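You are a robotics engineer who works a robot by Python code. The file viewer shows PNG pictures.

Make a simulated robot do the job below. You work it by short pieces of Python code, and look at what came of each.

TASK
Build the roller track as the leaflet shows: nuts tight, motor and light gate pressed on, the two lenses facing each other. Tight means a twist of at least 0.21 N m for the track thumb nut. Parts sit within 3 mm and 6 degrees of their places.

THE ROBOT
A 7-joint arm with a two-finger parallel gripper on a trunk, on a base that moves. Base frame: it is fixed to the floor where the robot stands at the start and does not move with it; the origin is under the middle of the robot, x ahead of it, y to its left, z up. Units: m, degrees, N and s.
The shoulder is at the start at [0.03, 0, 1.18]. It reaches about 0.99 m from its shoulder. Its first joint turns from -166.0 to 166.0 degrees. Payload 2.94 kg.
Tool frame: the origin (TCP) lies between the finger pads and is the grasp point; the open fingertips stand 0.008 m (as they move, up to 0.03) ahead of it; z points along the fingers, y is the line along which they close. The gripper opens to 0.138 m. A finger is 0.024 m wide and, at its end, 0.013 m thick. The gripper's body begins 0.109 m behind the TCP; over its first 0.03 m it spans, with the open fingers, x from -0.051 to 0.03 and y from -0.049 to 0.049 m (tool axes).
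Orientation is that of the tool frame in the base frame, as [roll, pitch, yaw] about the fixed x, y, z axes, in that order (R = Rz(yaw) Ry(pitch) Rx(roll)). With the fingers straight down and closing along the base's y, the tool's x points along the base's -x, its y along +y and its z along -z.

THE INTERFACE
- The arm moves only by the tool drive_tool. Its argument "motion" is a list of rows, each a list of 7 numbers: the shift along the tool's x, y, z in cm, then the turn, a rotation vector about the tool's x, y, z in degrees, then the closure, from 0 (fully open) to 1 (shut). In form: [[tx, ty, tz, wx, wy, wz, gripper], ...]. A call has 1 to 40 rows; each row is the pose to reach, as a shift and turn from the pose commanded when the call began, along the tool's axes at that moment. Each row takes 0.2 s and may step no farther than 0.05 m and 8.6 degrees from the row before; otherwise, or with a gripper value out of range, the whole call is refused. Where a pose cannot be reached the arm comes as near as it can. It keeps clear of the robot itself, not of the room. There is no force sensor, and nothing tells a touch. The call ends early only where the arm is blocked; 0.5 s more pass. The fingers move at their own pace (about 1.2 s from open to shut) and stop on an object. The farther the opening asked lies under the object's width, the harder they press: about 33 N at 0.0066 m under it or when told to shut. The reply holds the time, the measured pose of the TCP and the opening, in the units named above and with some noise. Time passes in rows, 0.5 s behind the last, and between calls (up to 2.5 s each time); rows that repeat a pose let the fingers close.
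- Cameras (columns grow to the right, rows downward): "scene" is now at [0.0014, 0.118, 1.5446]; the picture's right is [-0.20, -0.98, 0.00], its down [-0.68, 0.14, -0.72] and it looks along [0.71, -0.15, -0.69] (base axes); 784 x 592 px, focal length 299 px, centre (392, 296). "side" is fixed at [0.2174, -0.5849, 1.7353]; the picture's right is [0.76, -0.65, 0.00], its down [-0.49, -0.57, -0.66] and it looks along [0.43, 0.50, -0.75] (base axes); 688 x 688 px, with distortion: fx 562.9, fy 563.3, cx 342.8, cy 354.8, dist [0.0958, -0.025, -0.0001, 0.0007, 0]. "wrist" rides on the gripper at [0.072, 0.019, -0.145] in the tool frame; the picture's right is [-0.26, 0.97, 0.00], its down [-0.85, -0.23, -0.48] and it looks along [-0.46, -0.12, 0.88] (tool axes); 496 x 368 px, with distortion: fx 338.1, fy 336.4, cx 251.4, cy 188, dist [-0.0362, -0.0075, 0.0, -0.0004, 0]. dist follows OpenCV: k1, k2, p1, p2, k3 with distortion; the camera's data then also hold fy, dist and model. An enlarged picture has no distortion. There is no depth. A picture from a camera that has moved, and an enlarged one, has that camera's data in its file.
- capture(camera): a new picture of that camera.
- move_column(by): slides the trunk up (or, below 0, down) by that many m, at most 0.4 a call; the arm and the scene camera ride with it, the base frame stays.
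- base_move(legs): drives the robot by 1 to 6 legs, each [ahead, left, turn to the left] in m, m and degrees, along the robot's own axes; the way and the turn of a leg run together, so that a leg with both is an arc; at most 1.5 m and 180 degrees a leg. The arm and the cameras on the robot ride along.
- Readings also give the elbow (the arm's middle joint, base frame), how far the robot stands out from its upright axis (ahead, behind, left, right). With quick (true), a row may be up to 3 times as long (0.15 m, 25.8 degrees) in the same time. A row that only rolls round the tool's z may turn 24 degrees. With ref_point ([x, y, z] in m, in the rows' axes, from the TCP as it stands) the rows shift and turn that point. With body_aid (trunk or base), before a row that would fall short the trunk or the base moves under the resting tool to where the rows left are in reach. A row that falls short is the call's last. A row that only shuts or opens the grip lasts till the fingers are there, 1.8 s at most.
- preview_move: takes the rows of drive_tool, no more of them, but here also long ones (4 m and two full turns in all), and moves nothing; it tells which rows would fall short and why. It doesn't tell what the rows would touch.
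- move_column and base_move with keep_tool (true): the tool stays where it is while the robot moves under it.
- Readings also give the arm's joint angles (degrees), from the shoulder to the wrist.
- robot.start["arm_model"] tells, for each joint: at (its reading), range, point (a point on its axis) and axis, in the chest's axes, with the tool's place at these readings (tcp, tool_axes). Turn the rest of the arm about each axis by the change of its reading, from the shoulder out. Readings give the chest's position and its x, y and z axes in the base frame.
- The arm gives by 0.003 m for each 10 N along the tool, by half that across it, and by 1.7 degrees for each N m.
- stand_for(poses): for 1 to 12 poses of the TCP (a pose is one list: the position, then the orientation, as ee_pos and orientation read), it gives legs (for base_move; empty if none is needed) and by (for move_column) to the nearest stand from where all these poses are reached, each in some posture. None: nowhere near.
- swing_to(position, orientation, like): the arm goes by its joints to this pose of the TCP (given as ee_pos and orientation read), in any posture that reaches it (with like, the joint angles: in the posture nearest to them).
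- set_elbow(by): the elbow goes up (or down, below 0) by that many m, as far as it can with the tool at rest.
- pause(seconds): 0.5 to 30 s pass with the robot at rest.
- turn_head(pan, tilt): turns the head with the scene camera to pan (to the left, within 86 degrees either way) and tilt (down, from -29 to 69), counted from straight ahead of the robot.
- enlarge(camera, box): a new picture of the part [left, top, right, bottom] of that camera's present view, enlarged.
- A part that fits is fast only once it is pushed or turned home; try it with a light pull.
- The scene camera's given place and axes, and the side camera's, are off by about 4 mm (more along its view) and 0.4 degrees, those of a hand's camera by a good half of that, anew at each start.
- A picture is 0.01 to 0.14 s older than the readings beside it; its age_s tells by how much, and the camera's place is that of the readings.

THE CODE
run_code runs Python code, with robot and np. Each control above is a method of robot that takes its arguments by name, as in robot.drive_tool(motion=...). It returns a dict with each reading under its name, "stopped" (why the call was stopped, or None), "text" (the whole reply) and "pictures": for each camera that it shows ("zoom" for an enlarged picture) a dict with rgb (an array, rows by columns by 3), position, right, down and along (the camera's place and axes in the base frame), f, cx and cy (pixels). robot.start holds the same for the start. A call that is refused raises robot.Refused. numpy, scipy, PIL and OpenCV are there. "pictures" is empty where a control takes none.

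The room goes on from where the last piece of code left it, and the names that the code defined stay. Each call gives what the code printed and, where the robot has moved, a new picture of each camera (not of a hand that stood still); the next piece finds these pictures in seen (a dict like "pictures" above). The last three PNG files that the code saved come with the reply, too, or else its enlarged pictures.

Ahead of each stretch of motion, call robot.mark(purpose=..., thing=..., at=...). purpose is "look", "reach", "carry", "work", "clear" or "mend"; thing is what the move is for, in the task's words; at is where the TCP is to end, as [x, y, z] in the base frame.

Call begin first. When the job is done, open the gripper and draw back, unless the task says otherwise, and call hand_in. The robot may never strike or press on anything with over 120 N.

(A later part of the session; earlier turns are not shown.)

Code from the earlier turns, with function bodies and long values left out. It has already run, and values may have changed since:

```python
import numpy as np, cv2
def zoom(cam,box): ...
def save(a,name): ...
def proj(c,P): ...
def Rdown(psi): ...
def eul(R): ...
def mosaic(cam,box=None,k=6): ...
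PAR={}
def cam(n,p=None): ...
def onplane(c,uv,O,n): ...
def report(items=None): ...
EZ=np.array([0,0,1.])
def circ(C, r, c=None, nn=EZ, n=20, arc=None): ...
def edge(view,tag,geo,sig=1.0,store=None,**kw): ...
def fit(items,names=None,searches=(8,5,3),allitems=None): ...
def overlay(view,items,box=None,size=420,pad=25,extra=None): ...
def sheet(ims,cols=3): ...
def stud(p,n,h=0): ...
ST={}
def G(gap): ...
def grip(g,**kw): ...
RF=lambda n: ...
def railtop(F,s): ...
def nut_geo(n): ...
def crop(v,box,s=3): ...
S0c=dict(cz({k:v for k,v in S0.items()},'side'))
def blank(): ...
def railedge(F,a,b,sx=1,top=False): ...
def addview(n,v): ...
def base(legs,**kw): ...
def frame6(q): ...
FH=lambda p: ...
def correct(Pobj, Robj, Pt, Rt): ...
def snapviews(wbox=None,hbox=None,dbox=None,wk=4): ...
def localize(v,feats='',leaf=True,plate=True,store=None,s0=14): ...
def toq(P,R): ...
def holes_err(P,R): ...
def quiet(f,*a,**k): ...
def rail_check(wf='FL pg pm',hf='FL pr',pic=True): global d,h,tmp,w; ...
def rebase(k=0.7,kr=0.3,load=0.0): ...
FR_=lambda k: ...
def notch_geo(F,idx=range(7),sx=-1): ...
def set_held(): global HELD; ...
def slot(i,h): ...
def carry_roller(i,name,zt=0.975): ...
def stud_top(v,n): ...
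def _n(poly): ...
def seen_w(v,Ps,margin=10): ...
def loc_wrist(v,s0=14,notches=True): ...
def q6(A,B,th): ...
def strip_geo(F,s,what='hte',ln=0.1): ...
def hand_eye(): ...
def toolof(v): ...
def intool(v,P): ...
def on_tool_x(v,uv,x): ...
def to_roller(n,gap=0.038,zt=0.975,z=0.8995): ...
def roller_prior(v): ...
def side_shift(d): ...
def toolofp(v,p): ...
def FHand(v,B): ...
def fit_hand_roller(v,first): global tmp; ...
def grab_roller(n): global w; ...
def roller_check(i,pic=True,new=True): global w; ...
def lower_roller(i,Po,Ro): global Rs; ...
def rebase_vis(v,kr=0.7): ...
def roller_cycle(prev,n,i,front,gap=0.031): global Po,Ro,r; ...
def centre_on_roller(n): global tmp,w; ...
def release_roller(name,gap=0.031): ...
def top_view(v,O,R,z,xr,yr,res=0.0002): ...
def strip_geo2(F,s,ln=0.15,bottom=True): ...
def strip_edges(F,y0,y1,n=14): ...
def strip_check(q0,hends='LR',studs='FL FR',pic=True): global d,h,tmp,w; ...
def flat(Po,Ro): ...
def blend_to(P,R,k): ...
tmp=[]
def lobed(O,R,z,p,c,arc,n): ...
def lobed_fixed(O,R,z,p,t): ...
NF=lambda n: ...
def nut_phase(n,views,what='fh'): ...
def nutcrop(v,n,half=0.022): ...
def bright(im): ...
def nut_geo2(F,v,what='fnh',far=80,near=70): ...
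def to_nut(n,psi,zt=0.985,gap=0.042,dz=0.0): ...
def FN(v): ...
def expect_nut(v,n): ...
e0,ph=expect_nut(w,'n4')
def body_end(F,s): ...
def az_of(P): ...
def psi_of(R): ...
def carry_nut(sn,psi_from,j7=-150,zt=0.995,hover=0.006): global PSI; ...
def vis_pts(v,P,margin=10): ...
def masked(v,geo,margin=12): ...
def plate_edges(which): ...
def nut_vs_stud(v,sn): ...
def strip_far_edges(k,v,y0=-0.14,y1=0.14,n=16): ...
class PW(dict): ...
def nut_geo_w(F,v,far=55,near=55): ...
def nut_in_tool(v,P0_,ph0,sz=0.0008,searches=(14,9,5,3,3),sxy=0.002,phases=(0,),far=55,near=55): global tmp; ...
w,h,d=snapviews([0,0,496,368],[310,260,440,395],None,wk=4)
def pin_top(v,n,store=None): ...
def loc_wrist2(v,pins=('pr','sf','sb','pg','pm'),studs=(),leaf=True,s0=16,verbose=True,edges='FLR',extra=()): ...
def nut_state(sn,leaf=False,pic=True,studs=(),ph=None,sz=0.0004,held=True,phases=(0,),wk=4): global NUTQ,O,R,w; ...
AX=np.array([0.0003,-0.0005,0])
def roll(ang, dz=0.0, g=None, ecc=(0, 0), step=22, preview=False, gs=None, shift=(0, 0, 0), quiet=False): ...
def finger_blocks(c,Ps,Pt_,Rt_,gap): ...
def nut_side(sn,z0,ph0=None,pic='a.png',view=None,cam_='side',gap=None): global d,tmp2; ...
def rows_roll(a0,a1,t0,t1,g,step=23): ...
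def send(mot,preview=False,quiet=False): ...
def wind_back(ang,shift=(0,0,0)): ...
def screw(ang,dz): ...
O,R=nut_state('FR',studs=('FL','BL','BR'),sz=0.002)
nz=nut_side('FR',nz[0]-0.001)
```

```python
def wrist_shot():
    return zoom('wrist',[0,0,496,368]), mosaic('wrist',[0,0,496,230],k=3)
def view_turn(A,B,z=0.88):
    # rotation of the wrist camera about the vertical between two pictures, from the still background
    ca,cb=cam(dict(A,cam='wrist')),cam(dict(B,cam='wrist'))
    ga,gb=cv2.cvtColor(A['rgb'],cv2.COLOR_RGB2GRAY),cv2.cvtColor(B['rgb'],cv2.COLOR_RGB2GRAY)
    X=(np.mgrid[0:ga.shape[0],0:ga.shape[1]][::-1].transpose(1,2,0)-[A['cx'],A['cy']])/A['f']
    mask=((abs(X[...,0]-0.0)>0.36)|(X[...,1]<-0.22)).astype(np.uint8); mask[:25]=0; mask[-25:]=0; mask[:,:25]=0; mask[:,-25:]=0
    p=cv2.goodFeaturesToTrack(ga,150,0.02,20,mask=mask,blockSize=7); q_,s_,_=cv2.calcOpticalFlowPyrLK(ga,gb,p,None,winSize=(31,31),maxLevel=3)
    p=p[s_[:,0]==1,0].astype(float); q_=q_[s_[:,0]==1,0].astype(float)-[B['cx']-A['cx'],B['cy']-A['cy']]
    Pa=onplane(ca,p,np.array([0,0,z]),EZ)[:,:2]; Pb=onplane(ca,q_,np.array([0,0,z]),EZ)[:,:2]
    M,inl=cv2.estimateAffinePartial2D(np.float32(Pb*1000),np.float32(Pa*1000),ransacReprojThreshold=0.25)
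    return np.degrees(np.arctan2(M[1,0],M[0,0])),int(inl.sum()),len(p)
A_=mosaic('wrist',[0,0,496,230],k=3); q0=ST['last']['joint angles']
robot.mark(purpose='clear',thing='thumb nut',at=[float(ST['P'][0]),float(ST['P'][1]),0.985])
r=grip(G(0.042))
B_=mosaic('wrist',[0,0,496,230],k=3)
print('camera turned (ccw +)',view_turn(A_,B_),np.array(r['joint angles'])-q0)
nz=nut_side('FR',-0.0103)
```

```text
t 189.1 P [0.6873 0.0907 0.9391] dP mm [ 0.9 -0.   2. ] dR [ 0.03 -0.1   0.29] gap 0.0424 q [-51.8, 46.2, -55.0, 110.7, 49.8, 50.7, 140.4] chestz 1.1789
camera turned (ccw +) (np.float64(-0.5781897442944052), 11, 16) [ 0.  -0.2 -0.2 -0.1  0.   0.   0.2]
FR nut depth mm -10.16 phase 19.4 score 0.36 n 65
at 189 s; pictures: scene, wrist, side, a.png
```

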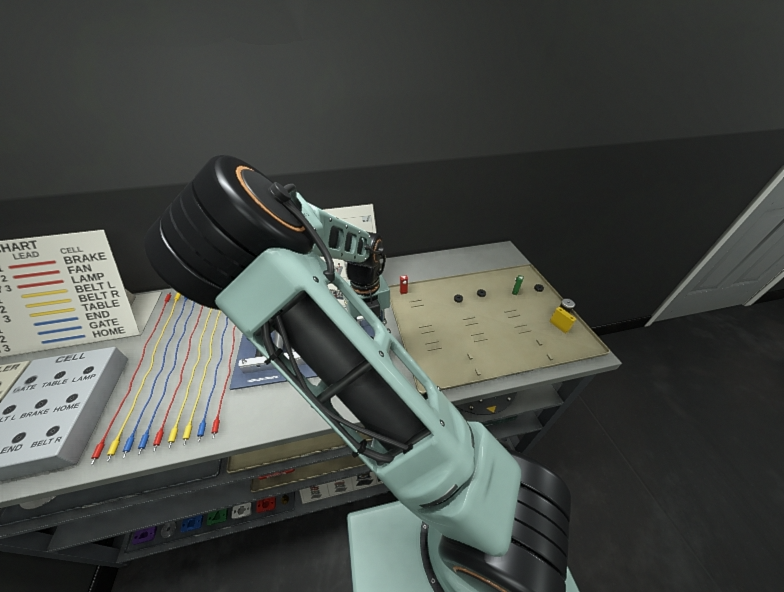

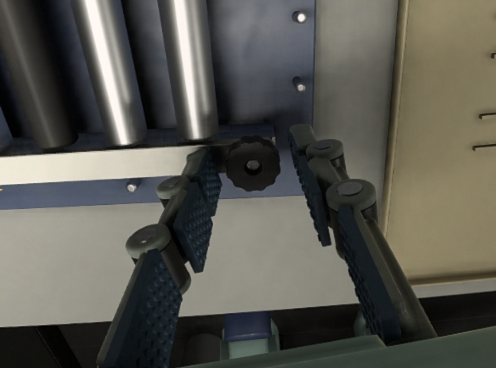

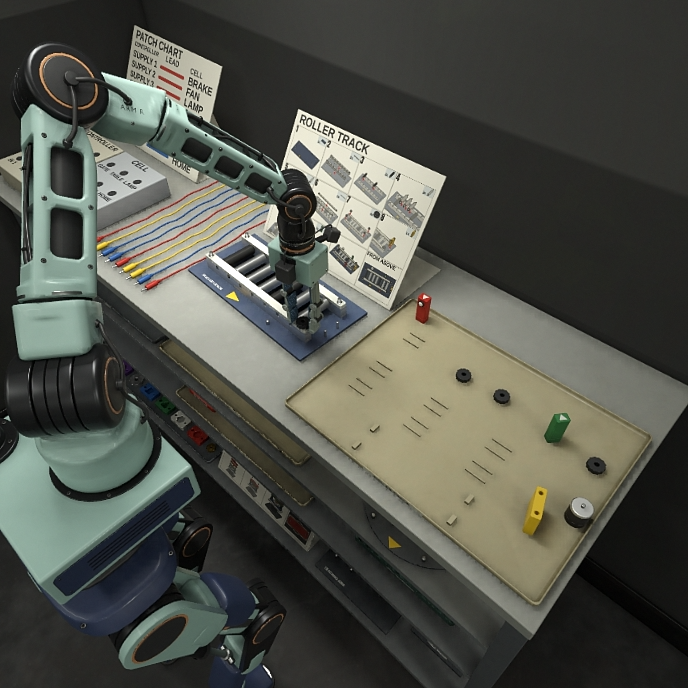

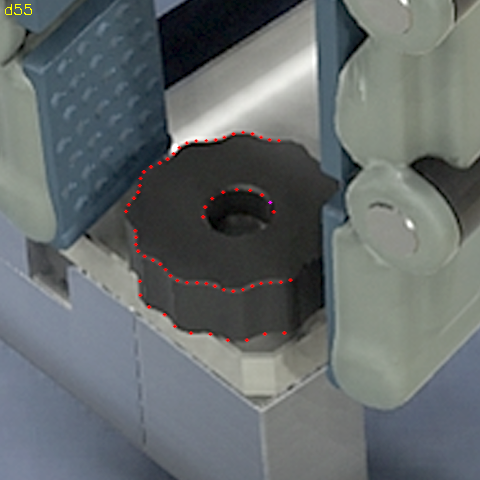

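```python
def path_down(wps,psi0,vmax=0.04,wmax=14,blend=0.035):
    # tool straight down; wps: (P, psi unwrapped, g)
    K=[(ST['P'],psi0,ST['g'])]+[(np.array(P,float),ps,g) for P,ps,g in wps]
    L=[max(np.linalg.norm(b[0]-a[0])/vmax,abs(b[1]-a[1])/wmax,1e-4) for a,b in zip(K[:-1],K[1:])]
    S=np.r_[0,np.cumsum(L)]; X=np.array([np.r_[k[0],k[1]] for k in K]); gs=[k[2] for k in K]
    def pos(s):
        x=np.array([np.interp(s,S,X[:,i]) for i in range(4)])
        for j in range(1,len(K)-1):
            v0=(X[j]-X[j-1])/L[j-1]; v1=(X[j+1]-X[j])/L[j]
            b=min(blend/max(np.linalg.norm(v0[:3]),np.linalg.norm(v1[:3]),1e-6),0.5*L[j-1],0.5*L[j])
            if abs(s-S[j])<b: x=x+(v1-v0)*(b-abs(s-S[j]))**2/(4*b)
        return x
    T=S[-1]; ta=min(2.0,max(T,0.5)); n=int(np.ceil(T+ta-1e-6)); t=np.linspace(0,1,2001); a=min(0.5,ta/n)
    vel=np.minimum(1,np.minimum(t,1-t)/a); cs=np.cumsum(vel); cs=(cs-cs[0])/(cs[-1]-cs[0]); mot=[]
    for s in np.interp(np.arange(1,n+1)/n,t,cs)*T:
        x=pos(s); mot.append(list(ST['R'].T@(x[:3]-ST['P'])*100)+[0,0,-(x[3]-psi0),float(np.interp(s,S,gs))])
    return mot
def psi_now():
    # unwrapped by the last joint
    ps=psi_of(ST['R']); est=az_of(ST['P'])-1.2*ST['last']['joint angles'][6]
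    return ps+360*round((est-ps)/360)
def to_nut(n,psi,zt=0.98,gap=0.042,dz=-0.001):
    tgt=np.r_[PAR[n][:2],PAR['zt'][0]+0.004+0.0272+dz]-[0.0008,-0.0003,0]; p0=psi_now()
    robot.mark(purpose='reach',thing='thumb nut',at=[float(x) for x in tgt])
    mot=path_down([(np.r_[ST['P'][:2],zt],p0,ST['g']),(np.r_[tgt[:2],zt],psi,G(gap)),(tgt,psi,G(gap))],p0)
    print(p0,len(mot)); return send(mot)
print(eul(ST['R']),psi_now())
r=to_nut('n1',PAR['n1'][2]+15)
w,_,_=snapviews([200,110,310,210],None,None,wk=5)
e0,ph=expect_nut(w,'n1'); print(e0,ph); q=nut_in_tool(w,e0,ph,searches=(20,14,9,5,3,3))
save(bright(overlay(w,tmp,size=400,pad=60)),'b.png')
```

```text
[180.       0.      15.1111] -164.88892819323408
-164.88892819323408 19
Traceback (most recent call last):
  File "code94", line 29, in <module>
    r=to_nut('n1',PAR['n1'][2]+15)
  File "code94", line 27, in to_nut
    print(p0,len(mot)); return send(mot)
                               ~~~~^^^^^
  File "code89", line 8, in send
    r=robot.drive_tool(motion=mot)
Refused: row 3 steps farther than a row can; nothing moved
at 189 s; pictures: scene, wrist, side
```

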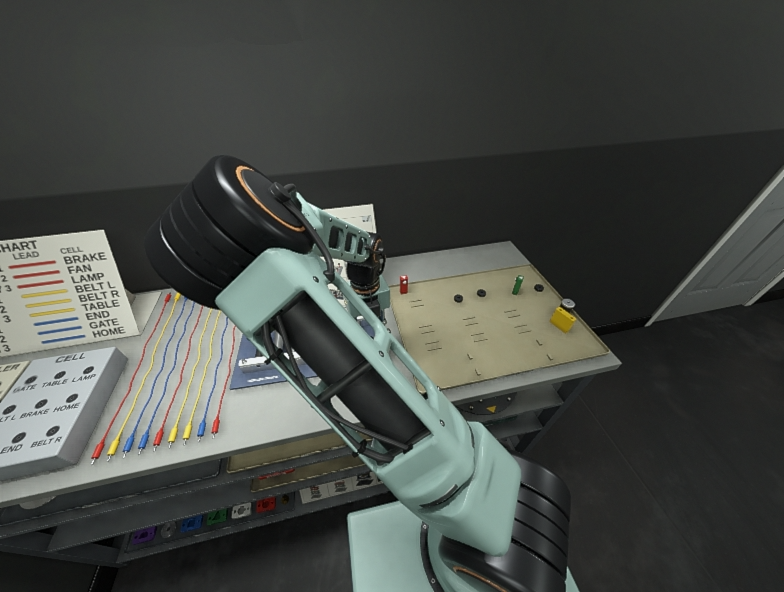

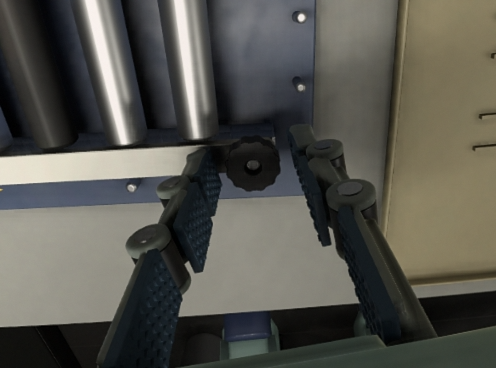

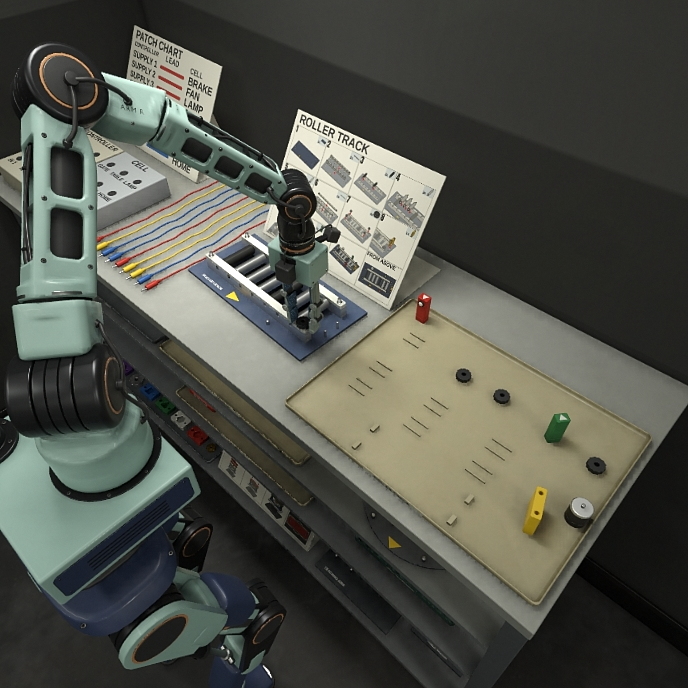

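```python
def travel(tgt,psi,g,zt,g_up=None,last=0.035,first=0.0):
    p0=psi_now(); A=np.r_[ST['P'][:2],zt]; B=np.r_[tgt[:2],zt]; C=np.r_[tgt[:2],min(zt-0.002,tgt[2]+last)]
    A0=ST['P']+[0,0,first]
    l=np.cumsum([max(zt-A0[2],0),np.linalg.norm(B-A),B[2]-C[2]]); f=l/l[-1]
    wps=([(A0,p0,ST['g'])] if first>0 else [])+[(A,p0+(psi-p0)*f[0],ST['g'] if g_up is None else g_up),(B,p0+(psi-p0)*f[1],g),(C,psi,g),(tgt,psi,g)]
    mot=path_down(wps,p0,wmax=8.3); print('psi %.1f -> %.1f, rows %d'%(p0,psi,len(mot)))
    if len(mot)>40:
        k=len(mot)//2; Pa,Ra=ST['P'].copy(),ST['R'].copy(); send(mot[:k],quiet=True); a0=mot[k-1][5]
        mot=[list(ST['R'].T@(Pa+Ra@(np.array(m[:3])/100)-ST['P'])*100)+[0,0,m[5]-a0,m[6]] for m in mot[k:]]
    return send(mot)
def to_nut(n,psi,zt=0.98,gap=0.042,dz=-0.001):
    tgt=np.r_[PAR[n][:2],PAR['zt'][0]+0.004+0.0272+dz]-[0.0008,-0.0003,0]
    robot.mark(purpose='reach',thing='thumb nut',at=[float(x) for x in tgt])
    return travel(tgt,psi,G(gap),zt)
r=to_nut('n1',PAR['n1'][2]+15)
w,_,_=snapviews([200,110,310,210],None,None,wk=5)
e0,ph=expect_nut(w,'n1'); print(e0,ph); q=nut_in_tool(w,e0,ph,searches=(20,14,9,5,3,3))
save(bright(overlay(w,tmp,size=400,pad=60)),'b.png')
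```

```text
psi -164.9 -> 19.4, rows 26
t 194.7 P [ 0.8604 -0.1985  0.8934] dP mm [ 1.2  0.6 -2.2] dR [0.09 0.03 0.24] gap 0.0424 q [13.0, 60.4, -14.4, 64.2, 14.8, 57.2, -42.5]
[0.0013 0.0001 0.0295] 164.9353909889814
nut in tool [  0.0012  -0.0014   0.0299   0.0222   0.0371 164.5799] +- [0.0002 0.0001 0.0004] score 0.34
at 195 s; pictures: scene, wrist, side, b.png
```

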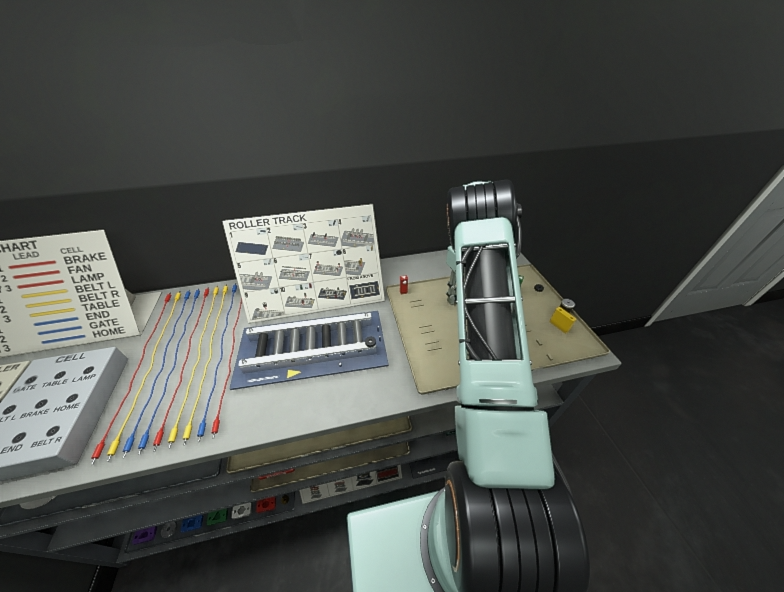

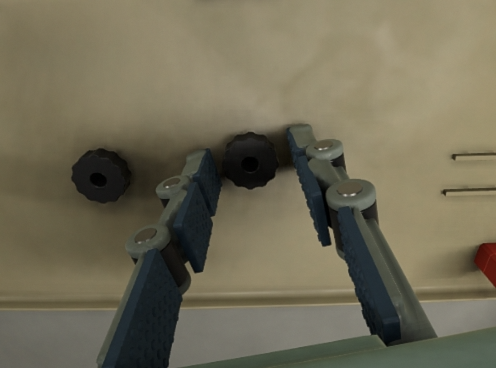

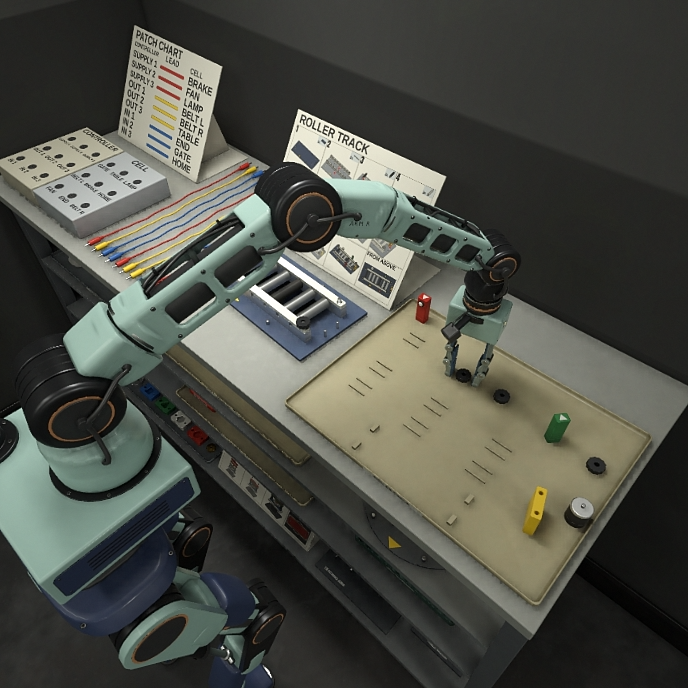

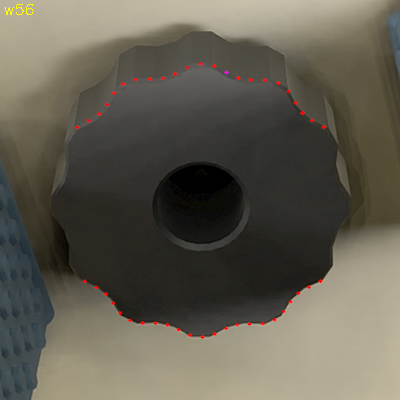

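```python
r=grip(1.0)
w,_,_=snapviews([200,110,310,210],None,None,wk=5)
NUTQ=nut_in_tool(w,[q[0],-0.0005,q[2]],q[5],sz=0.0004); blank()
p0=psi_now()
for sn in('FL','BL'):
    S_=stud(PAR,sn,0.046+0.033); az=az_of(S_)
    for lead,stroke in((175,360),(180,375),(185,385)):
        ps=az+lead; t=ST['R'].T@(S_-ST['P'])*100; tu=ST['R'].T@(S_+[0,0,0.03]-ST['P'])*100
        mot=[[0,0,-8,0,0,0,1]]+[list(np.array([0,0,-8])*(1-f)+tu*f)+[0,0,-(ps-p0)*f,1] for f in(0.33,0.66,1)]+[list(t)+[0,0,-(ps-p0)+a,1] for a in np.linspace(0,stroke,6)]
        print(sn,lead,stroke,send(mot,preview=True)[:230])
```

```text
t 195.5 P [ 0.8606 -0.1984  0.8958] dP mm [1.4 0.7 0.2] dR [0.   0.   0.24] gap 0.0289 q [13.0, 60.2, -14.4, 64.2, 14.8, 57.2, -42.5] chestz 1.1791
nut in tool [  0.0009  -0.0004   0.0302   0.0665   0.1077 165.3436] +- [0.0002 0.0001 0.0003] score 0.47
FL 175 360 every row is in reach
FL 180 375 every row is in reach
FL 185 385 every row is in reach
BL 175 360 every row is in reach
BL 180 375 every row is in reach
BL 185 385 would fall short: row 10 (row 10: joint 7 at its end (1 is at the shoulder); short by 0.001 m and 8.0 degrees; another posture of the arm reaches the last pose; with body_aid the robot looks for a place from which the rows are in
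at 196 s; pictures: scene, wrist, side, z.png
```

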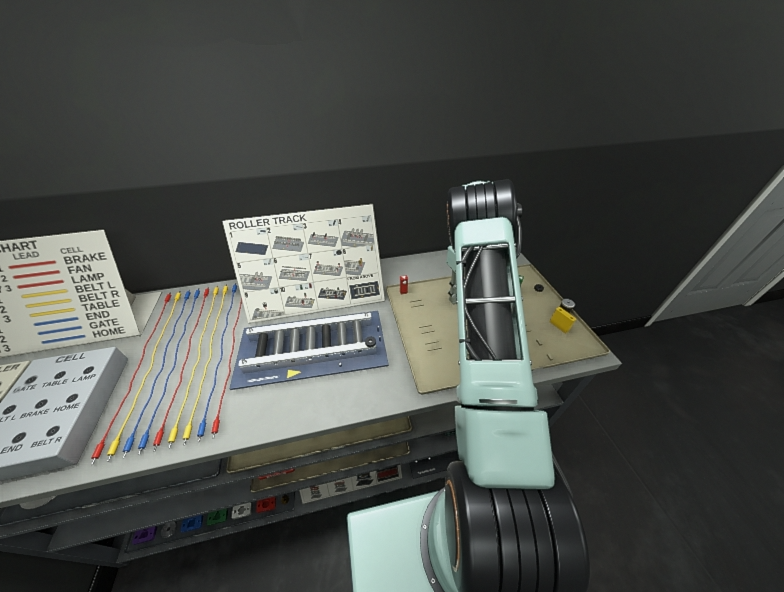

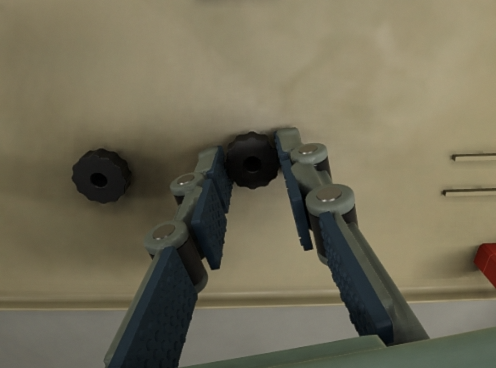

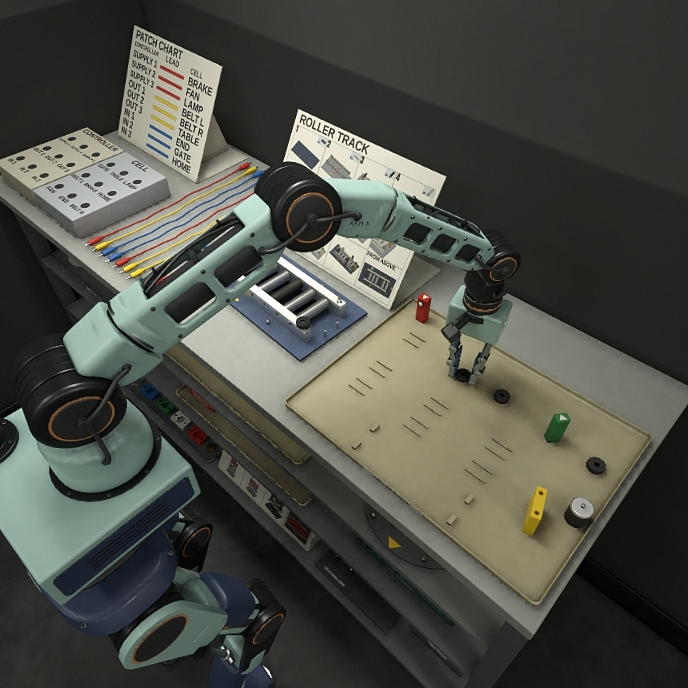

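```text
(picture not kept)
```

```python
OFF=np.array([0.0008,-0.0003,0])
def carry_nut(sn,lead=178,zt=0.985,hover=0.0045):
    S_=stud(PAR,sn,0.046+hover); ps=az_of(S_)+lead; Rc=Rdown(ps)
    Pc=S_-Rc@(NUTQ[:3]-AX)-OFF
    robot.mark(purpose='carry',thing='thumb nut',at=[float(Pc[0]),float(Pc[1]),float(Pc[2]-hover-0.005)])
    return travel(Pc,ps,1,zt,last=0.015,first=0.008)
def nut_hover_check(sn,studs,hover=0.0045,leaf=False,use_side=True,use_head=False):
    global w,h,d,NUTQ,O,R,tn
    u=proj(S0c,stud(PAR,sn,0.05)); 
    w,h,d=snapviews([0,0,496,368],[222,230,392,395] if use_head else None,[u[0]-57,u[1]-57,u[0]+57,u[1]+57],wk=4)
    its=loc_wrist2(w,leaf=leaf,studs=studs)
    NUTQ=nut_in_tool(w,NUTQ[:3],NUTQ[5],sz=0.0004,searches=(6,4,3,3)); tn=list(tmp)
    O,R=nut_vs_stud(w,sn)
    if use_head: quiet(localize,h,'pr')
    for v in([d] if use_side else [])+([h] if use_head else []):
        g0=nut_geo2(FN(w),v,'fnhb',85,80); P_,_=g0(PAR,cam(v)); m=~finger_blocks(cam(v),P_,*toolof(w),0.029)
        if m.sum()>=8: edge(v,'nut',(lambda g0,m:(lambda p,c:tuple(x[m] for x in g0(p,c))))(g0,m),store=tn,thr=1.5)
    if len(tn)>1:
        fit(tn[1:],['hand','v_'+w],(5,3,3),its+tn); report(tn); print('joint',PAR['hand']); NUTQ=PAR['hand'].copy(); O,R=nut_vs_stud(w,sn)
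    ex=circ(stud(PAR,sn,0.046),0.0029,n=12)[0]
    save(sheet([overlay(w,its,box=[0,0,1990,1480],size=600)]+[bright(overlay(it['view'],[it],box=nutcrop(it['view'],O+[0,0,0.008],0.024),size=446,extra=ex)) for it in tn[:2]],3)[:, :1646],'b.png')
    return O,R
r=carry_nut('FL')
O,R=nut_hover_check('FL',('BL','BR'))
```

```text
psi 19.4 -> 224.2, rows 28
t 201.6 P [0.6659 0.4097 0.9504] dP mm [-0.4  0.1 -1.4] dR [ 0.21 -0.07 -0.26] gap 0.0289 q [-23.0, 53.7, 31.0, 73.5, -28.5, 60.2, -161.0]
w58 0 1 [-0.0002  0.0001 -0.0017 -0.0439  0.0906  0.049 ] [0.0003 0.0003 0.0002]
w58 prt 10 med|r| 0.57; w58 cF 14 med|r| 0.65; w58 cB 6 med|r| 1.77; w58 peF 12 med|r| 0.36; w58 peL 9 med|r| 0.41; 
nut in tool [  0.0008  -0.0005   0.0304  -0.0439   0.063  165.5556] +- [0.0002 0.0001 0.0003] score 0.31
nut bottom - stud top mm [ 0.32 -0.97  3.51] tilt [-0.06  0.01]
w58 nut 46 med|r| 0.45; d58 nut 63 med|r| 0.32; 
joint [  0.0009  -0.0005   0.0302   0.0643   0.2427 165.3812]
nut bottom - stud top mm [ 0.21 -0.78  3.86] tilt [-0.15 -0.22]
at 202 s; pictures: scene, wrist, side, b.png
```

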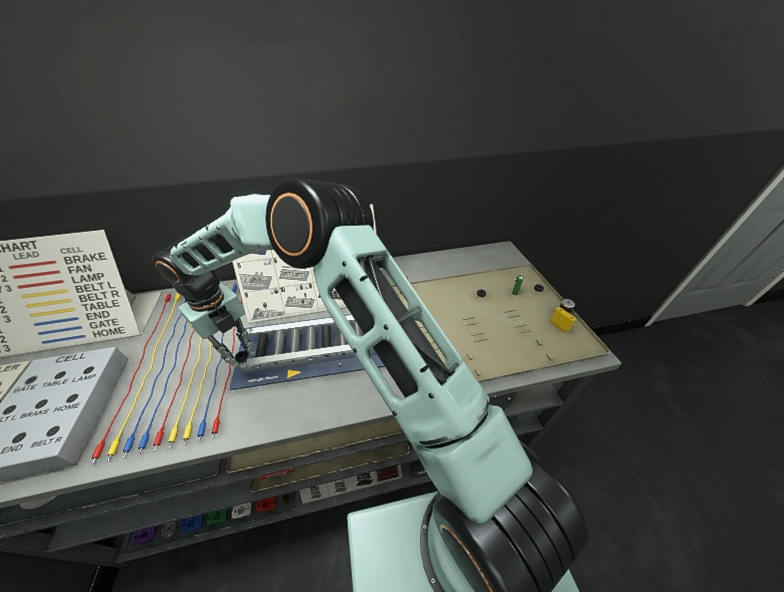

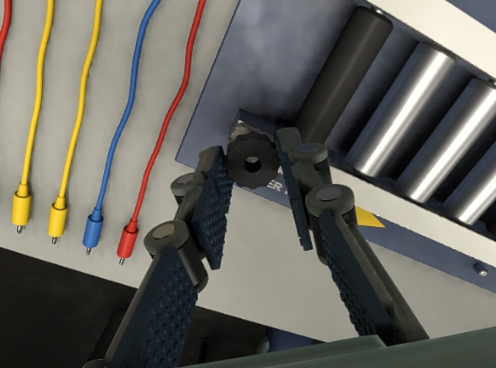

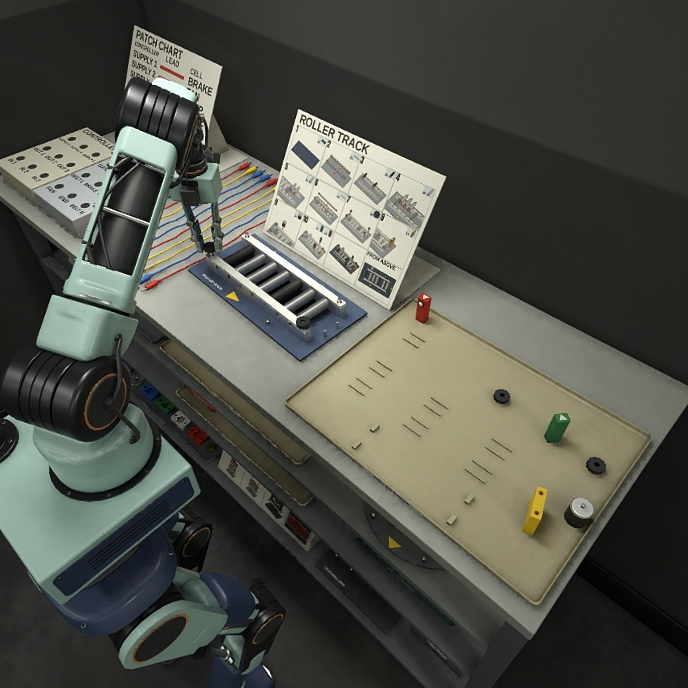

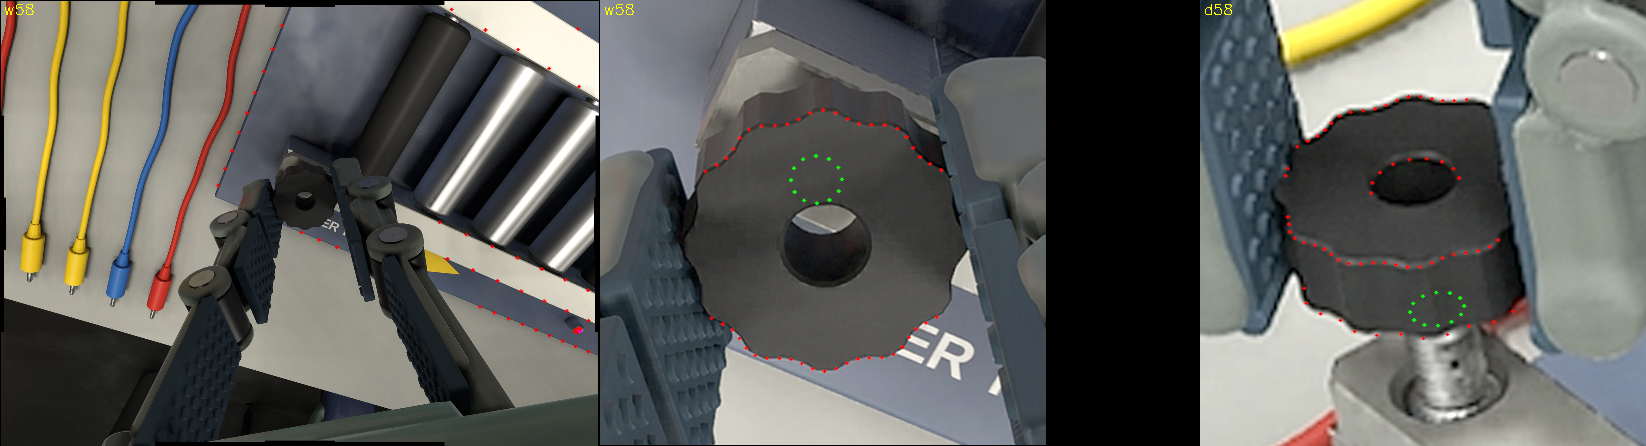

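```python
def seat_nut(sn,O,k=0.7):
    e=stud(PAR,sn,0.046)-O; t1_=ST['R'].T@np.array([k*e[0],k*e[1],e[2]+0.0008]); t2_=ST['R'].T@np.array([k*e[0],k*e[1],e[2]-0.0060])
    mot=[list(t1_*100*np.array([1,1,0.6]))+[0,0,0,1],list(t1_*100)+[0,0,0,1]]+[list((t1_+(t2_-t1_)*f)*100)+[0,0,0,1] for f in(0.4,0.8,1)]
    return send(mot)
r=seat_nut('FL',O)
nz=nut_side('FL',-0.005)
```

```text
t 202.8 P [0.6678 0.4091 0.9422] dP mm [ 1.7 -1.1  0.3] dR [ 0.14 -0.14 -0.26] gap 0.0289 q [-23.3, 54.5, 30.7, 73.4, -28.9, 59.6, -160.7]
FL nut depth mm -5.28 phase 29.5 score 0.37 n 62
at 203 s; pictures: scene, wrist, side, a.png
```

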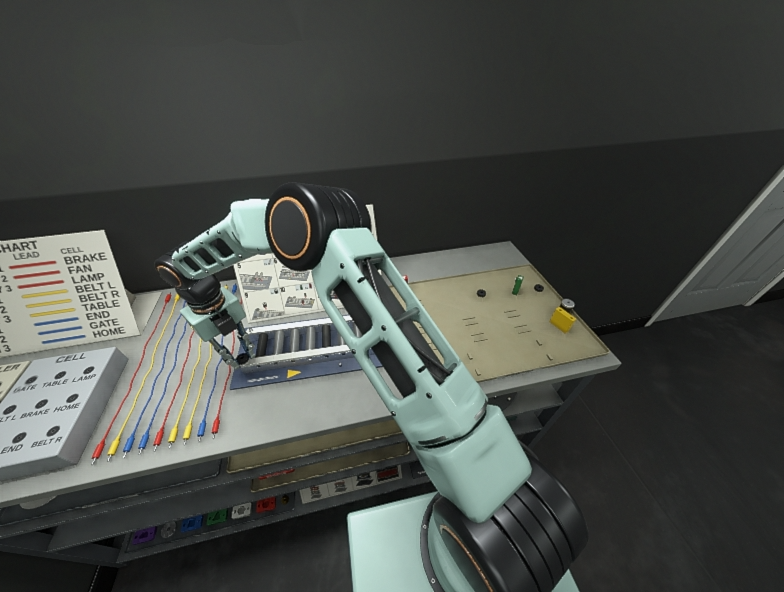

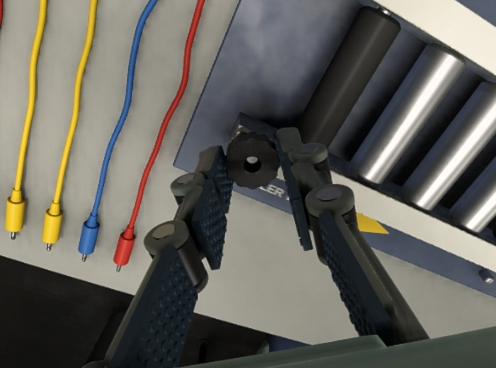

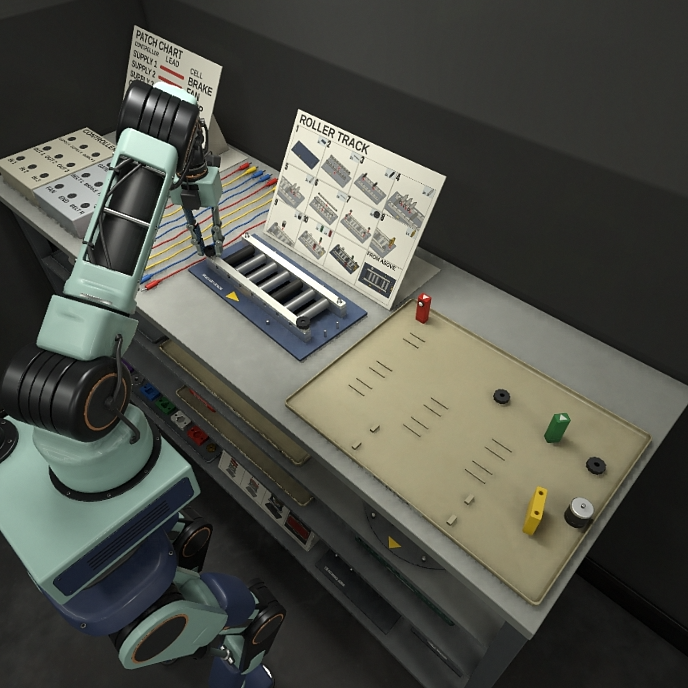

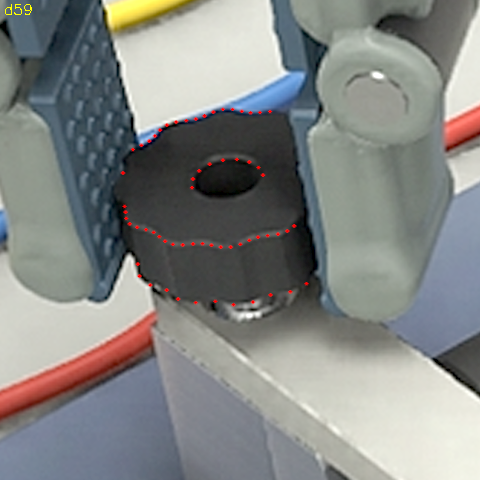

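```python
def first_stroke(sn,ang=375):
    robot.mark(purpose='work',thing='thumb nut',at=[float(x) for x in stud(PAR,sn,0.046-0.0102+0.0315)])
    return roll(ang,0.00125*ang/360-0.0003,ecc=(NUTQ[:3]-AX)[:2],step=23)
def recentre(sn,depth,ang,off=None):
    off=OFF if off is None else off
    tgt=stud(PAR,sn,0.046+depth+0.0315)-off
    return wind_back(ang,tgt-ST['P'])
r=first_stroke('FL')
assert not r['stopped']
r=recentre('FL',-0.0065,375)
nz=nut_side('FL',-0.0065)
```

```text
t 206.8 P [0.6662 0.411  0.9405] dP mm [ 0.2  0.7 -0.4] dR [-0.17 -0.1  -0.26] gap 0.0289 q [-67.3, 60.8, -48.7, 73.3, 45.8, 65.6, 171.7]
t 211.3 P [0.668  0.4104 0.9418] dP mm [ 1.2  0.5 -0.3] dR [ 0.14 -0.14  0.34] gap 0.0399 q [-23.4, 54.5, 30.6, 73.3, -28.8, 59.5, -161.3]
FL nut depth mm -6.60 phase 14.7 score 0.35 n 84
at 211 s; pictures: scene, wrist, side, a.png
```

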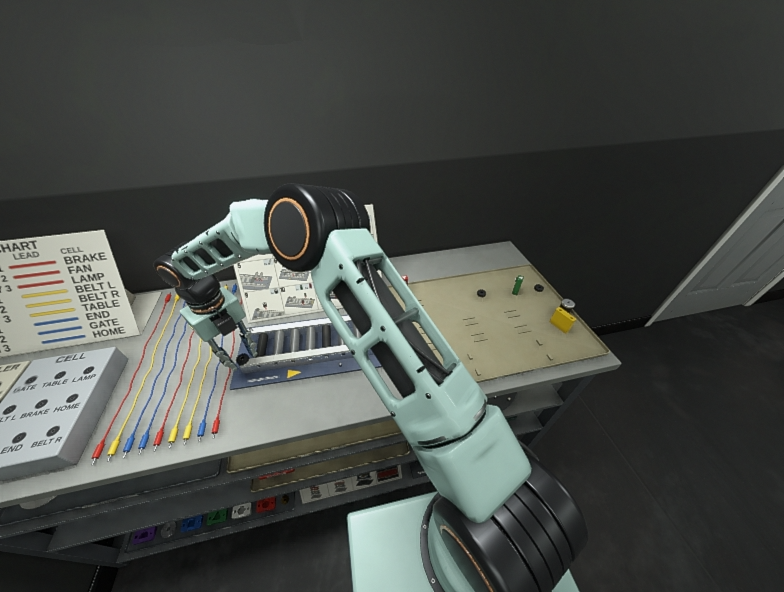

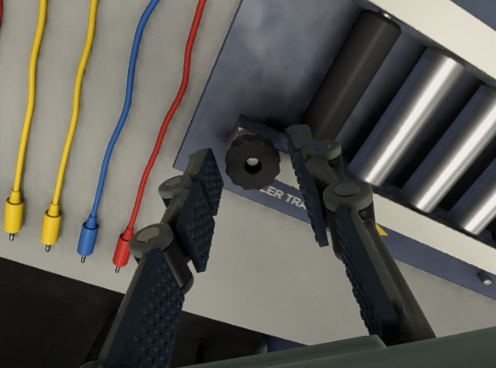

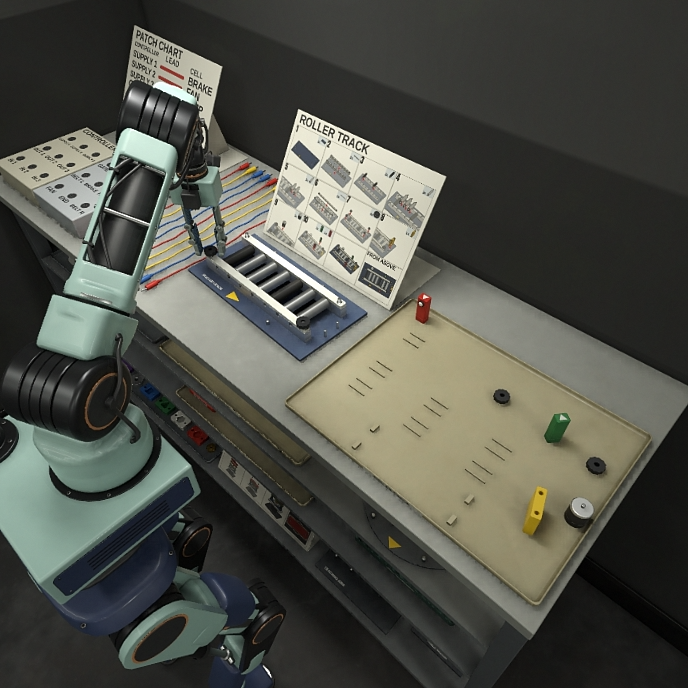

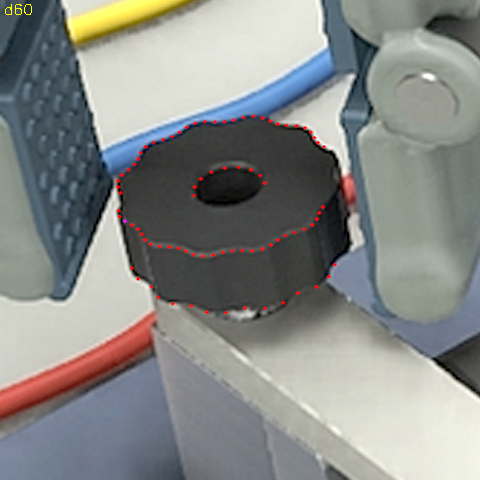

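```python
def finish_nut(sn,ang=368,n=3):
    global r,nz
    for k in range(n):
        r=screw(ang,0.00125*ang/360*(1 if k<n-1 else 0.75)); assert not r['stopped']
        if k<n-1:
            r=wind_back(ang); assert not r['stopped']
            nz=nut_side(sn,nz[0]-0.00125*ang/360,pic=None)
    ph_free=nz[1]-ang
    nz=nut_side(sn,-0.0101); print('phase if it had turned freely: %.1f'%(ph_free%30))
finish_nut('FL')
```

```text
t 215.9 P [0.6676 0.4111 0.9412] dP mm [0.8 1.2 0.4] dR [ 0.2  -0.1   0.04] gap 0.03 q [-66.1, 60.1, -46.5, 73.1, 44.2, 64.6, 165.1]
t 220.3 P [0.6664 0.4102 0.94  ] dP mm [-0.4  0.3 -0.8] dR [-0.07  0.07  0.14] gap 0.0397 q [-23.8, 54.7, 30.1, 73.1, -28.3, 59.6, -161.4]
FL nut depth mm -7.87 phase 5.7 score 0.38 n 76
t 224.8 P [0.6672 0.4101 0.939 ] dP mm [ 0.4  0.2 -0.5] dR [ 0.06 -0.08 -0.16] gap 0.0293 q [-66.4, 60.4, -46.8, 73.4, 44.6, 64.4, 165.0]
t 229.1 P [0.6677 0.4096 0.9395] dP mm [ 0.9 -0.3 -0. ] dR [-0.36 -0.21 -0.06] gap 0.04 q [-24.4, 54.7, 29.1, 72.7, -27.7, 59.6, -161.6]
FL nut depth mm -9.09 phase 27.7 score 0.39 n 83
t 233.7 P [0.6674 0.4108 0.9372] dP mm [ 0.6  0.9 -1.4] dR [-0.06  0.08  0.74] gap 0.029 q [-66.2, 60.6, -46.9, 72.8, 44.5, 65.1, 164.3]
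FL nut depth mm -10.38 phase 27.7 score 0.39 n 59
phase if it had turned freely: 19.7
at 234 s; pictures: scene, wrist, side, a.png
```

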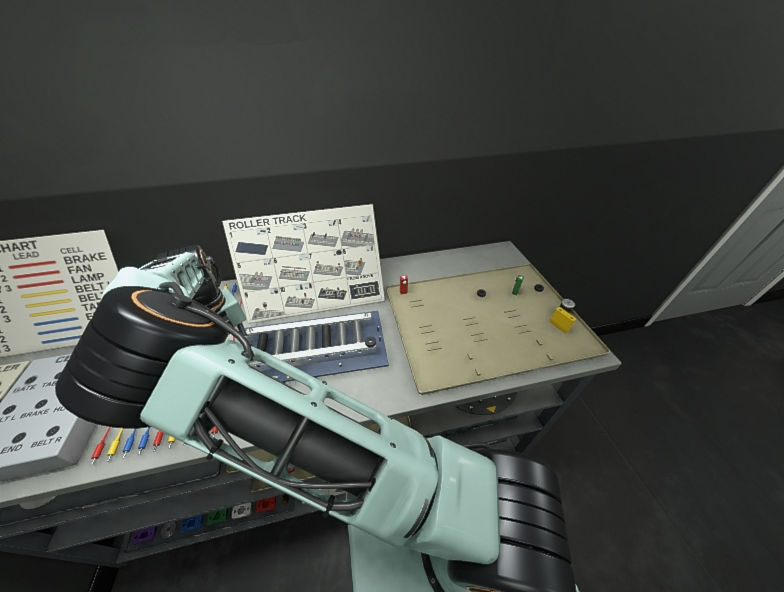

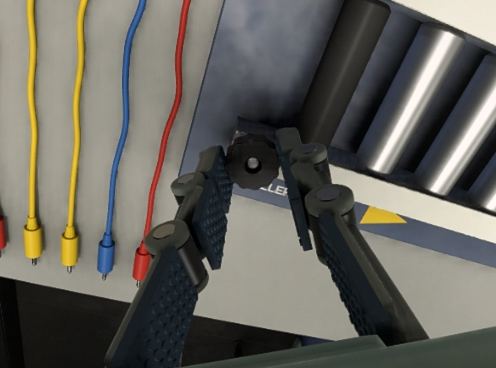

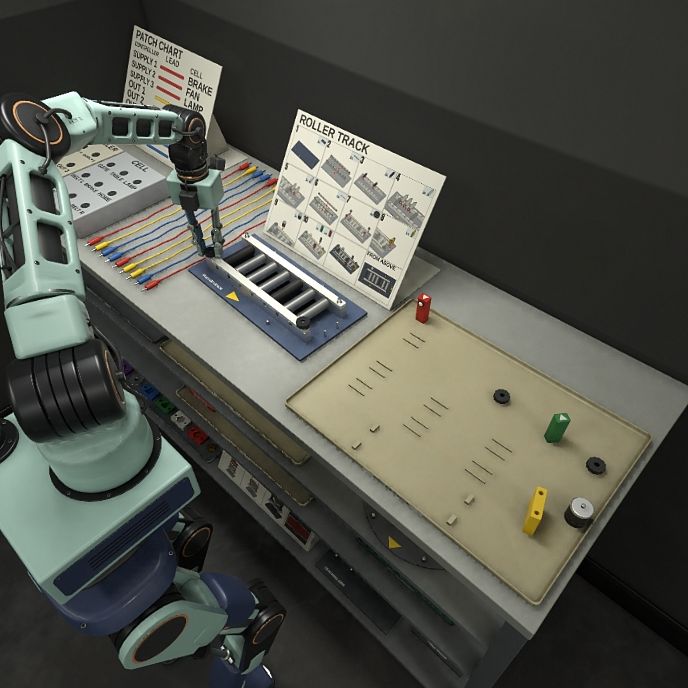

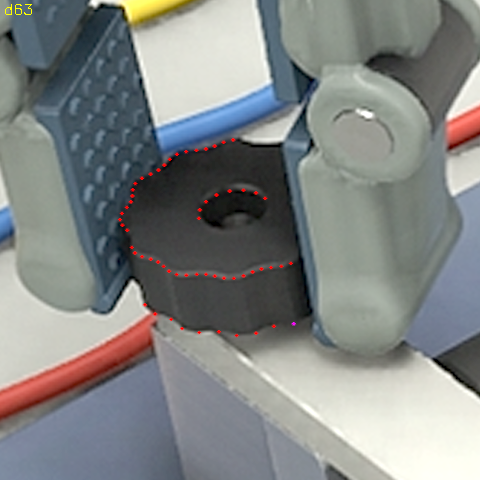

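```python
def release_nut(sn):
    global r,nz
    A_=mosaic('wrist',[0,0,496,230],k=3); q0=ST['last']['joint angles']
    robot.mark(purpose='clear',thing='thumb nut',at=[float(ST['P'][0]),float(ST['P'][1]),0.98])
    r=grip(G(0.042))
    B_=mosaic('wrist',[0,0,496,230],k=3); a=view_turn(A_,B_)
    print('spring-back',a,'-> %.2f N m'%(-a[0]/1.7),np.array(r['joint angles'])-q0)
    nz=nut_side(sn,-0.0102); return -a[0]/1.7
tq=release_nut('FL')
```

```text
t 234.5 P [0.6674 0.4107 0.9372] dP mm [ 0.6  0.8 -1.4] dR [-0.12  0.16  0.14] gap 0.0417 q [-66.2, 60.6, -47.0, 72.8, 44.6, 65.1, 164.9] chestz 1.18
spring-back (np.float64(-0.6096439942339571), 33, 57) -> 0.36 N m [ 0.   0.  -0.1  0.   0.1  0.   0.6]
FL nut depth mm -10.36 phase 27.8 score 0.37 n 74
at 235 s; pictures: scene, wrist, side, a.png
```

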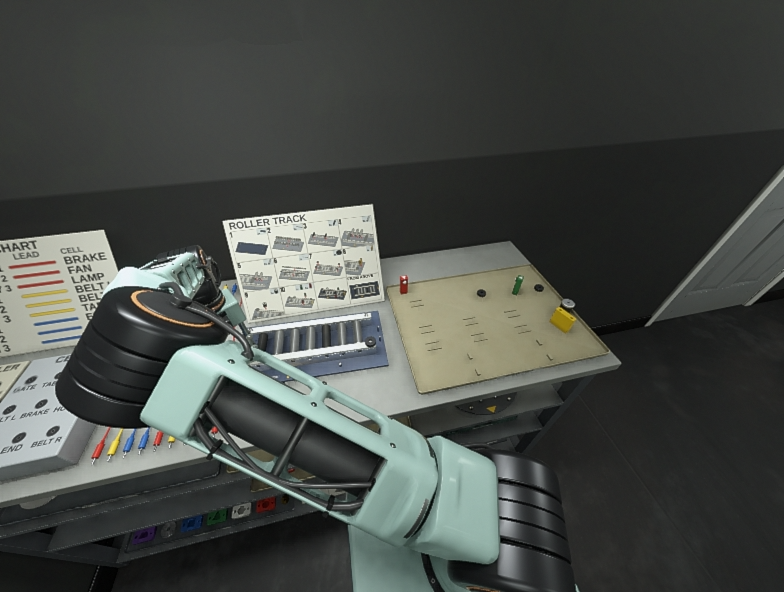

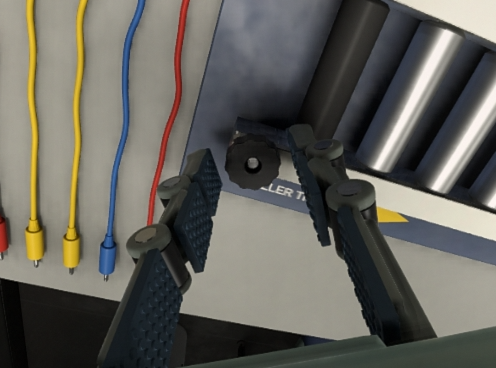

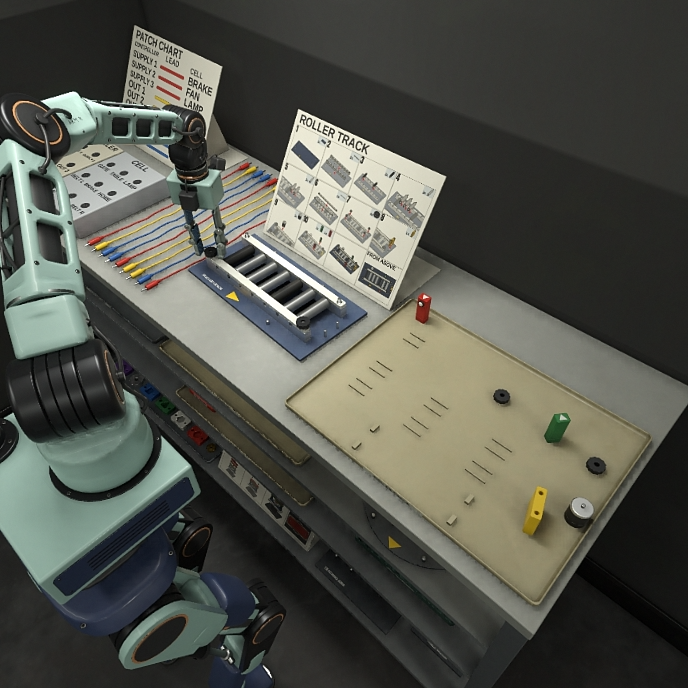

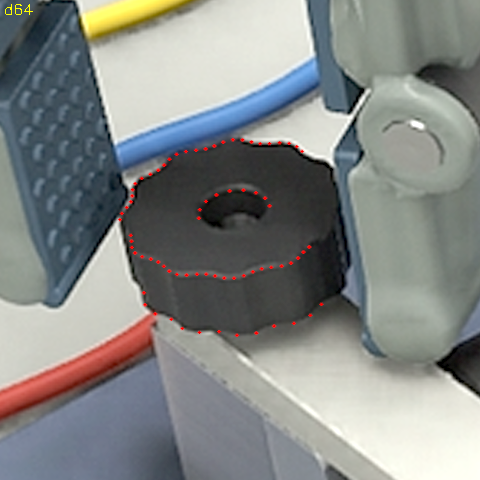

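```python
def pick_nut(n,psi):
    global r,w,NUTQ,q
    r=to_nut(n,psi,dz=0.0)
    w,_,_=snapviews([200,110,310,210],None,None,wk=5)
    e0,ph=expect_nut(w,n); q=nut_in_tool(w,e0,ph,searches=(20,14,9,5,3,3))
    save(bright(overlay(w,tmp,size=300,pad=60)),'a.png')
    assert abs(q[0]-AX[0])<0.0016 and abs(q[1])<0.004 and 0.029<q[2]<0.0345
    r=grip(1.0); assert 0.028<r['finger_gap']<0.031
    w,_,_=snapviews([200,110,310,210],None,None,wk=5)
    NUTQ=nut_in_tool(w,[q[0],-0.0005,q[2]],q[5],sz=0.0004)
pick_nut('n2',PAR['n2'][2]+45)
r=carry_nut('BL',lead=178)
O,R=nut_hover_check('BL',('BR',))
```

```text
psi -143.8 -> 47.1, rows 26
t 240.2 P [ 0.8735 -0.2789  0.8966] dP mm [-1.2  1.4  0. ] dR [0.06 0.21 0.04] gap 0.0417 q [22.5, 68.0, -11.2, 47.4, 11.4, 65.6, -73.2]
nut in tool [ -0.0003  -0.0021   0.0328   0.0021   0.0796 134.9991] +- [0.0002 0.0001 0.0003] score 0.27
t 240.9 P [ 0.8735 -0.2788  0.8967] dP mm [-1.2  1.5  0.1] dR [-0.01  0.14  0.04] gap 0.0292 q [22.5, 68.0, -11.2, 47.5, 11.3, 65.6, -73.2] chestz 1.1814
nut in tool [ -0.0001  -0.0006   0.0332   0.0067   0.0898 135.4853] +- [0.0001 0.0001 0.0003] score 0.36
psi 47.1 -> 218.3, rows 24
t 246.2 P [0.7704 0.4183 0.9533] dP mm [-0.5  1.8 -1.5] dR [ 0.3   0.11 -0.1 ] gap 0.0292 q [-26.8, 68.5, 25.5, 39.4, -24.1, 75.3, -169.7]
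w67 0 0 [ 0.0008  0.0003 -0.0007 -0.0125  0.1391  0.0477] [0.0003 0.0003 0.0002]
w67 pmt 10 med|r| 0.15; w67 pma 11 med|r| 0.11; w67 cF 10 med|r| 0.23; w67 cB 13 med|r| 0.00; w67 peL 7 med|r| 0.57; 
nut in tool [  0.0002  -0.0006   0.0329   0.0145  -0.0973 136.1613] +- [0.0002 0.0001 0.0003] score 0.40
nut bottom - stud top mm [-0.96  1.19  3.32] tilt [ 0.06 -0.26]
w67 nut 46 med|r| 0.40; d67 nut 61 med|r| 0.24; 
joint [  0.0008  -0.0005   0.0319   0.0633   0.1175 135.9808]
nut bottom - stud top mm [-0.38  1.57  4.83] tilt [-0.09 -0.45]
at 246 s; pictures: scene, wrist, side, a.png, b.png
```

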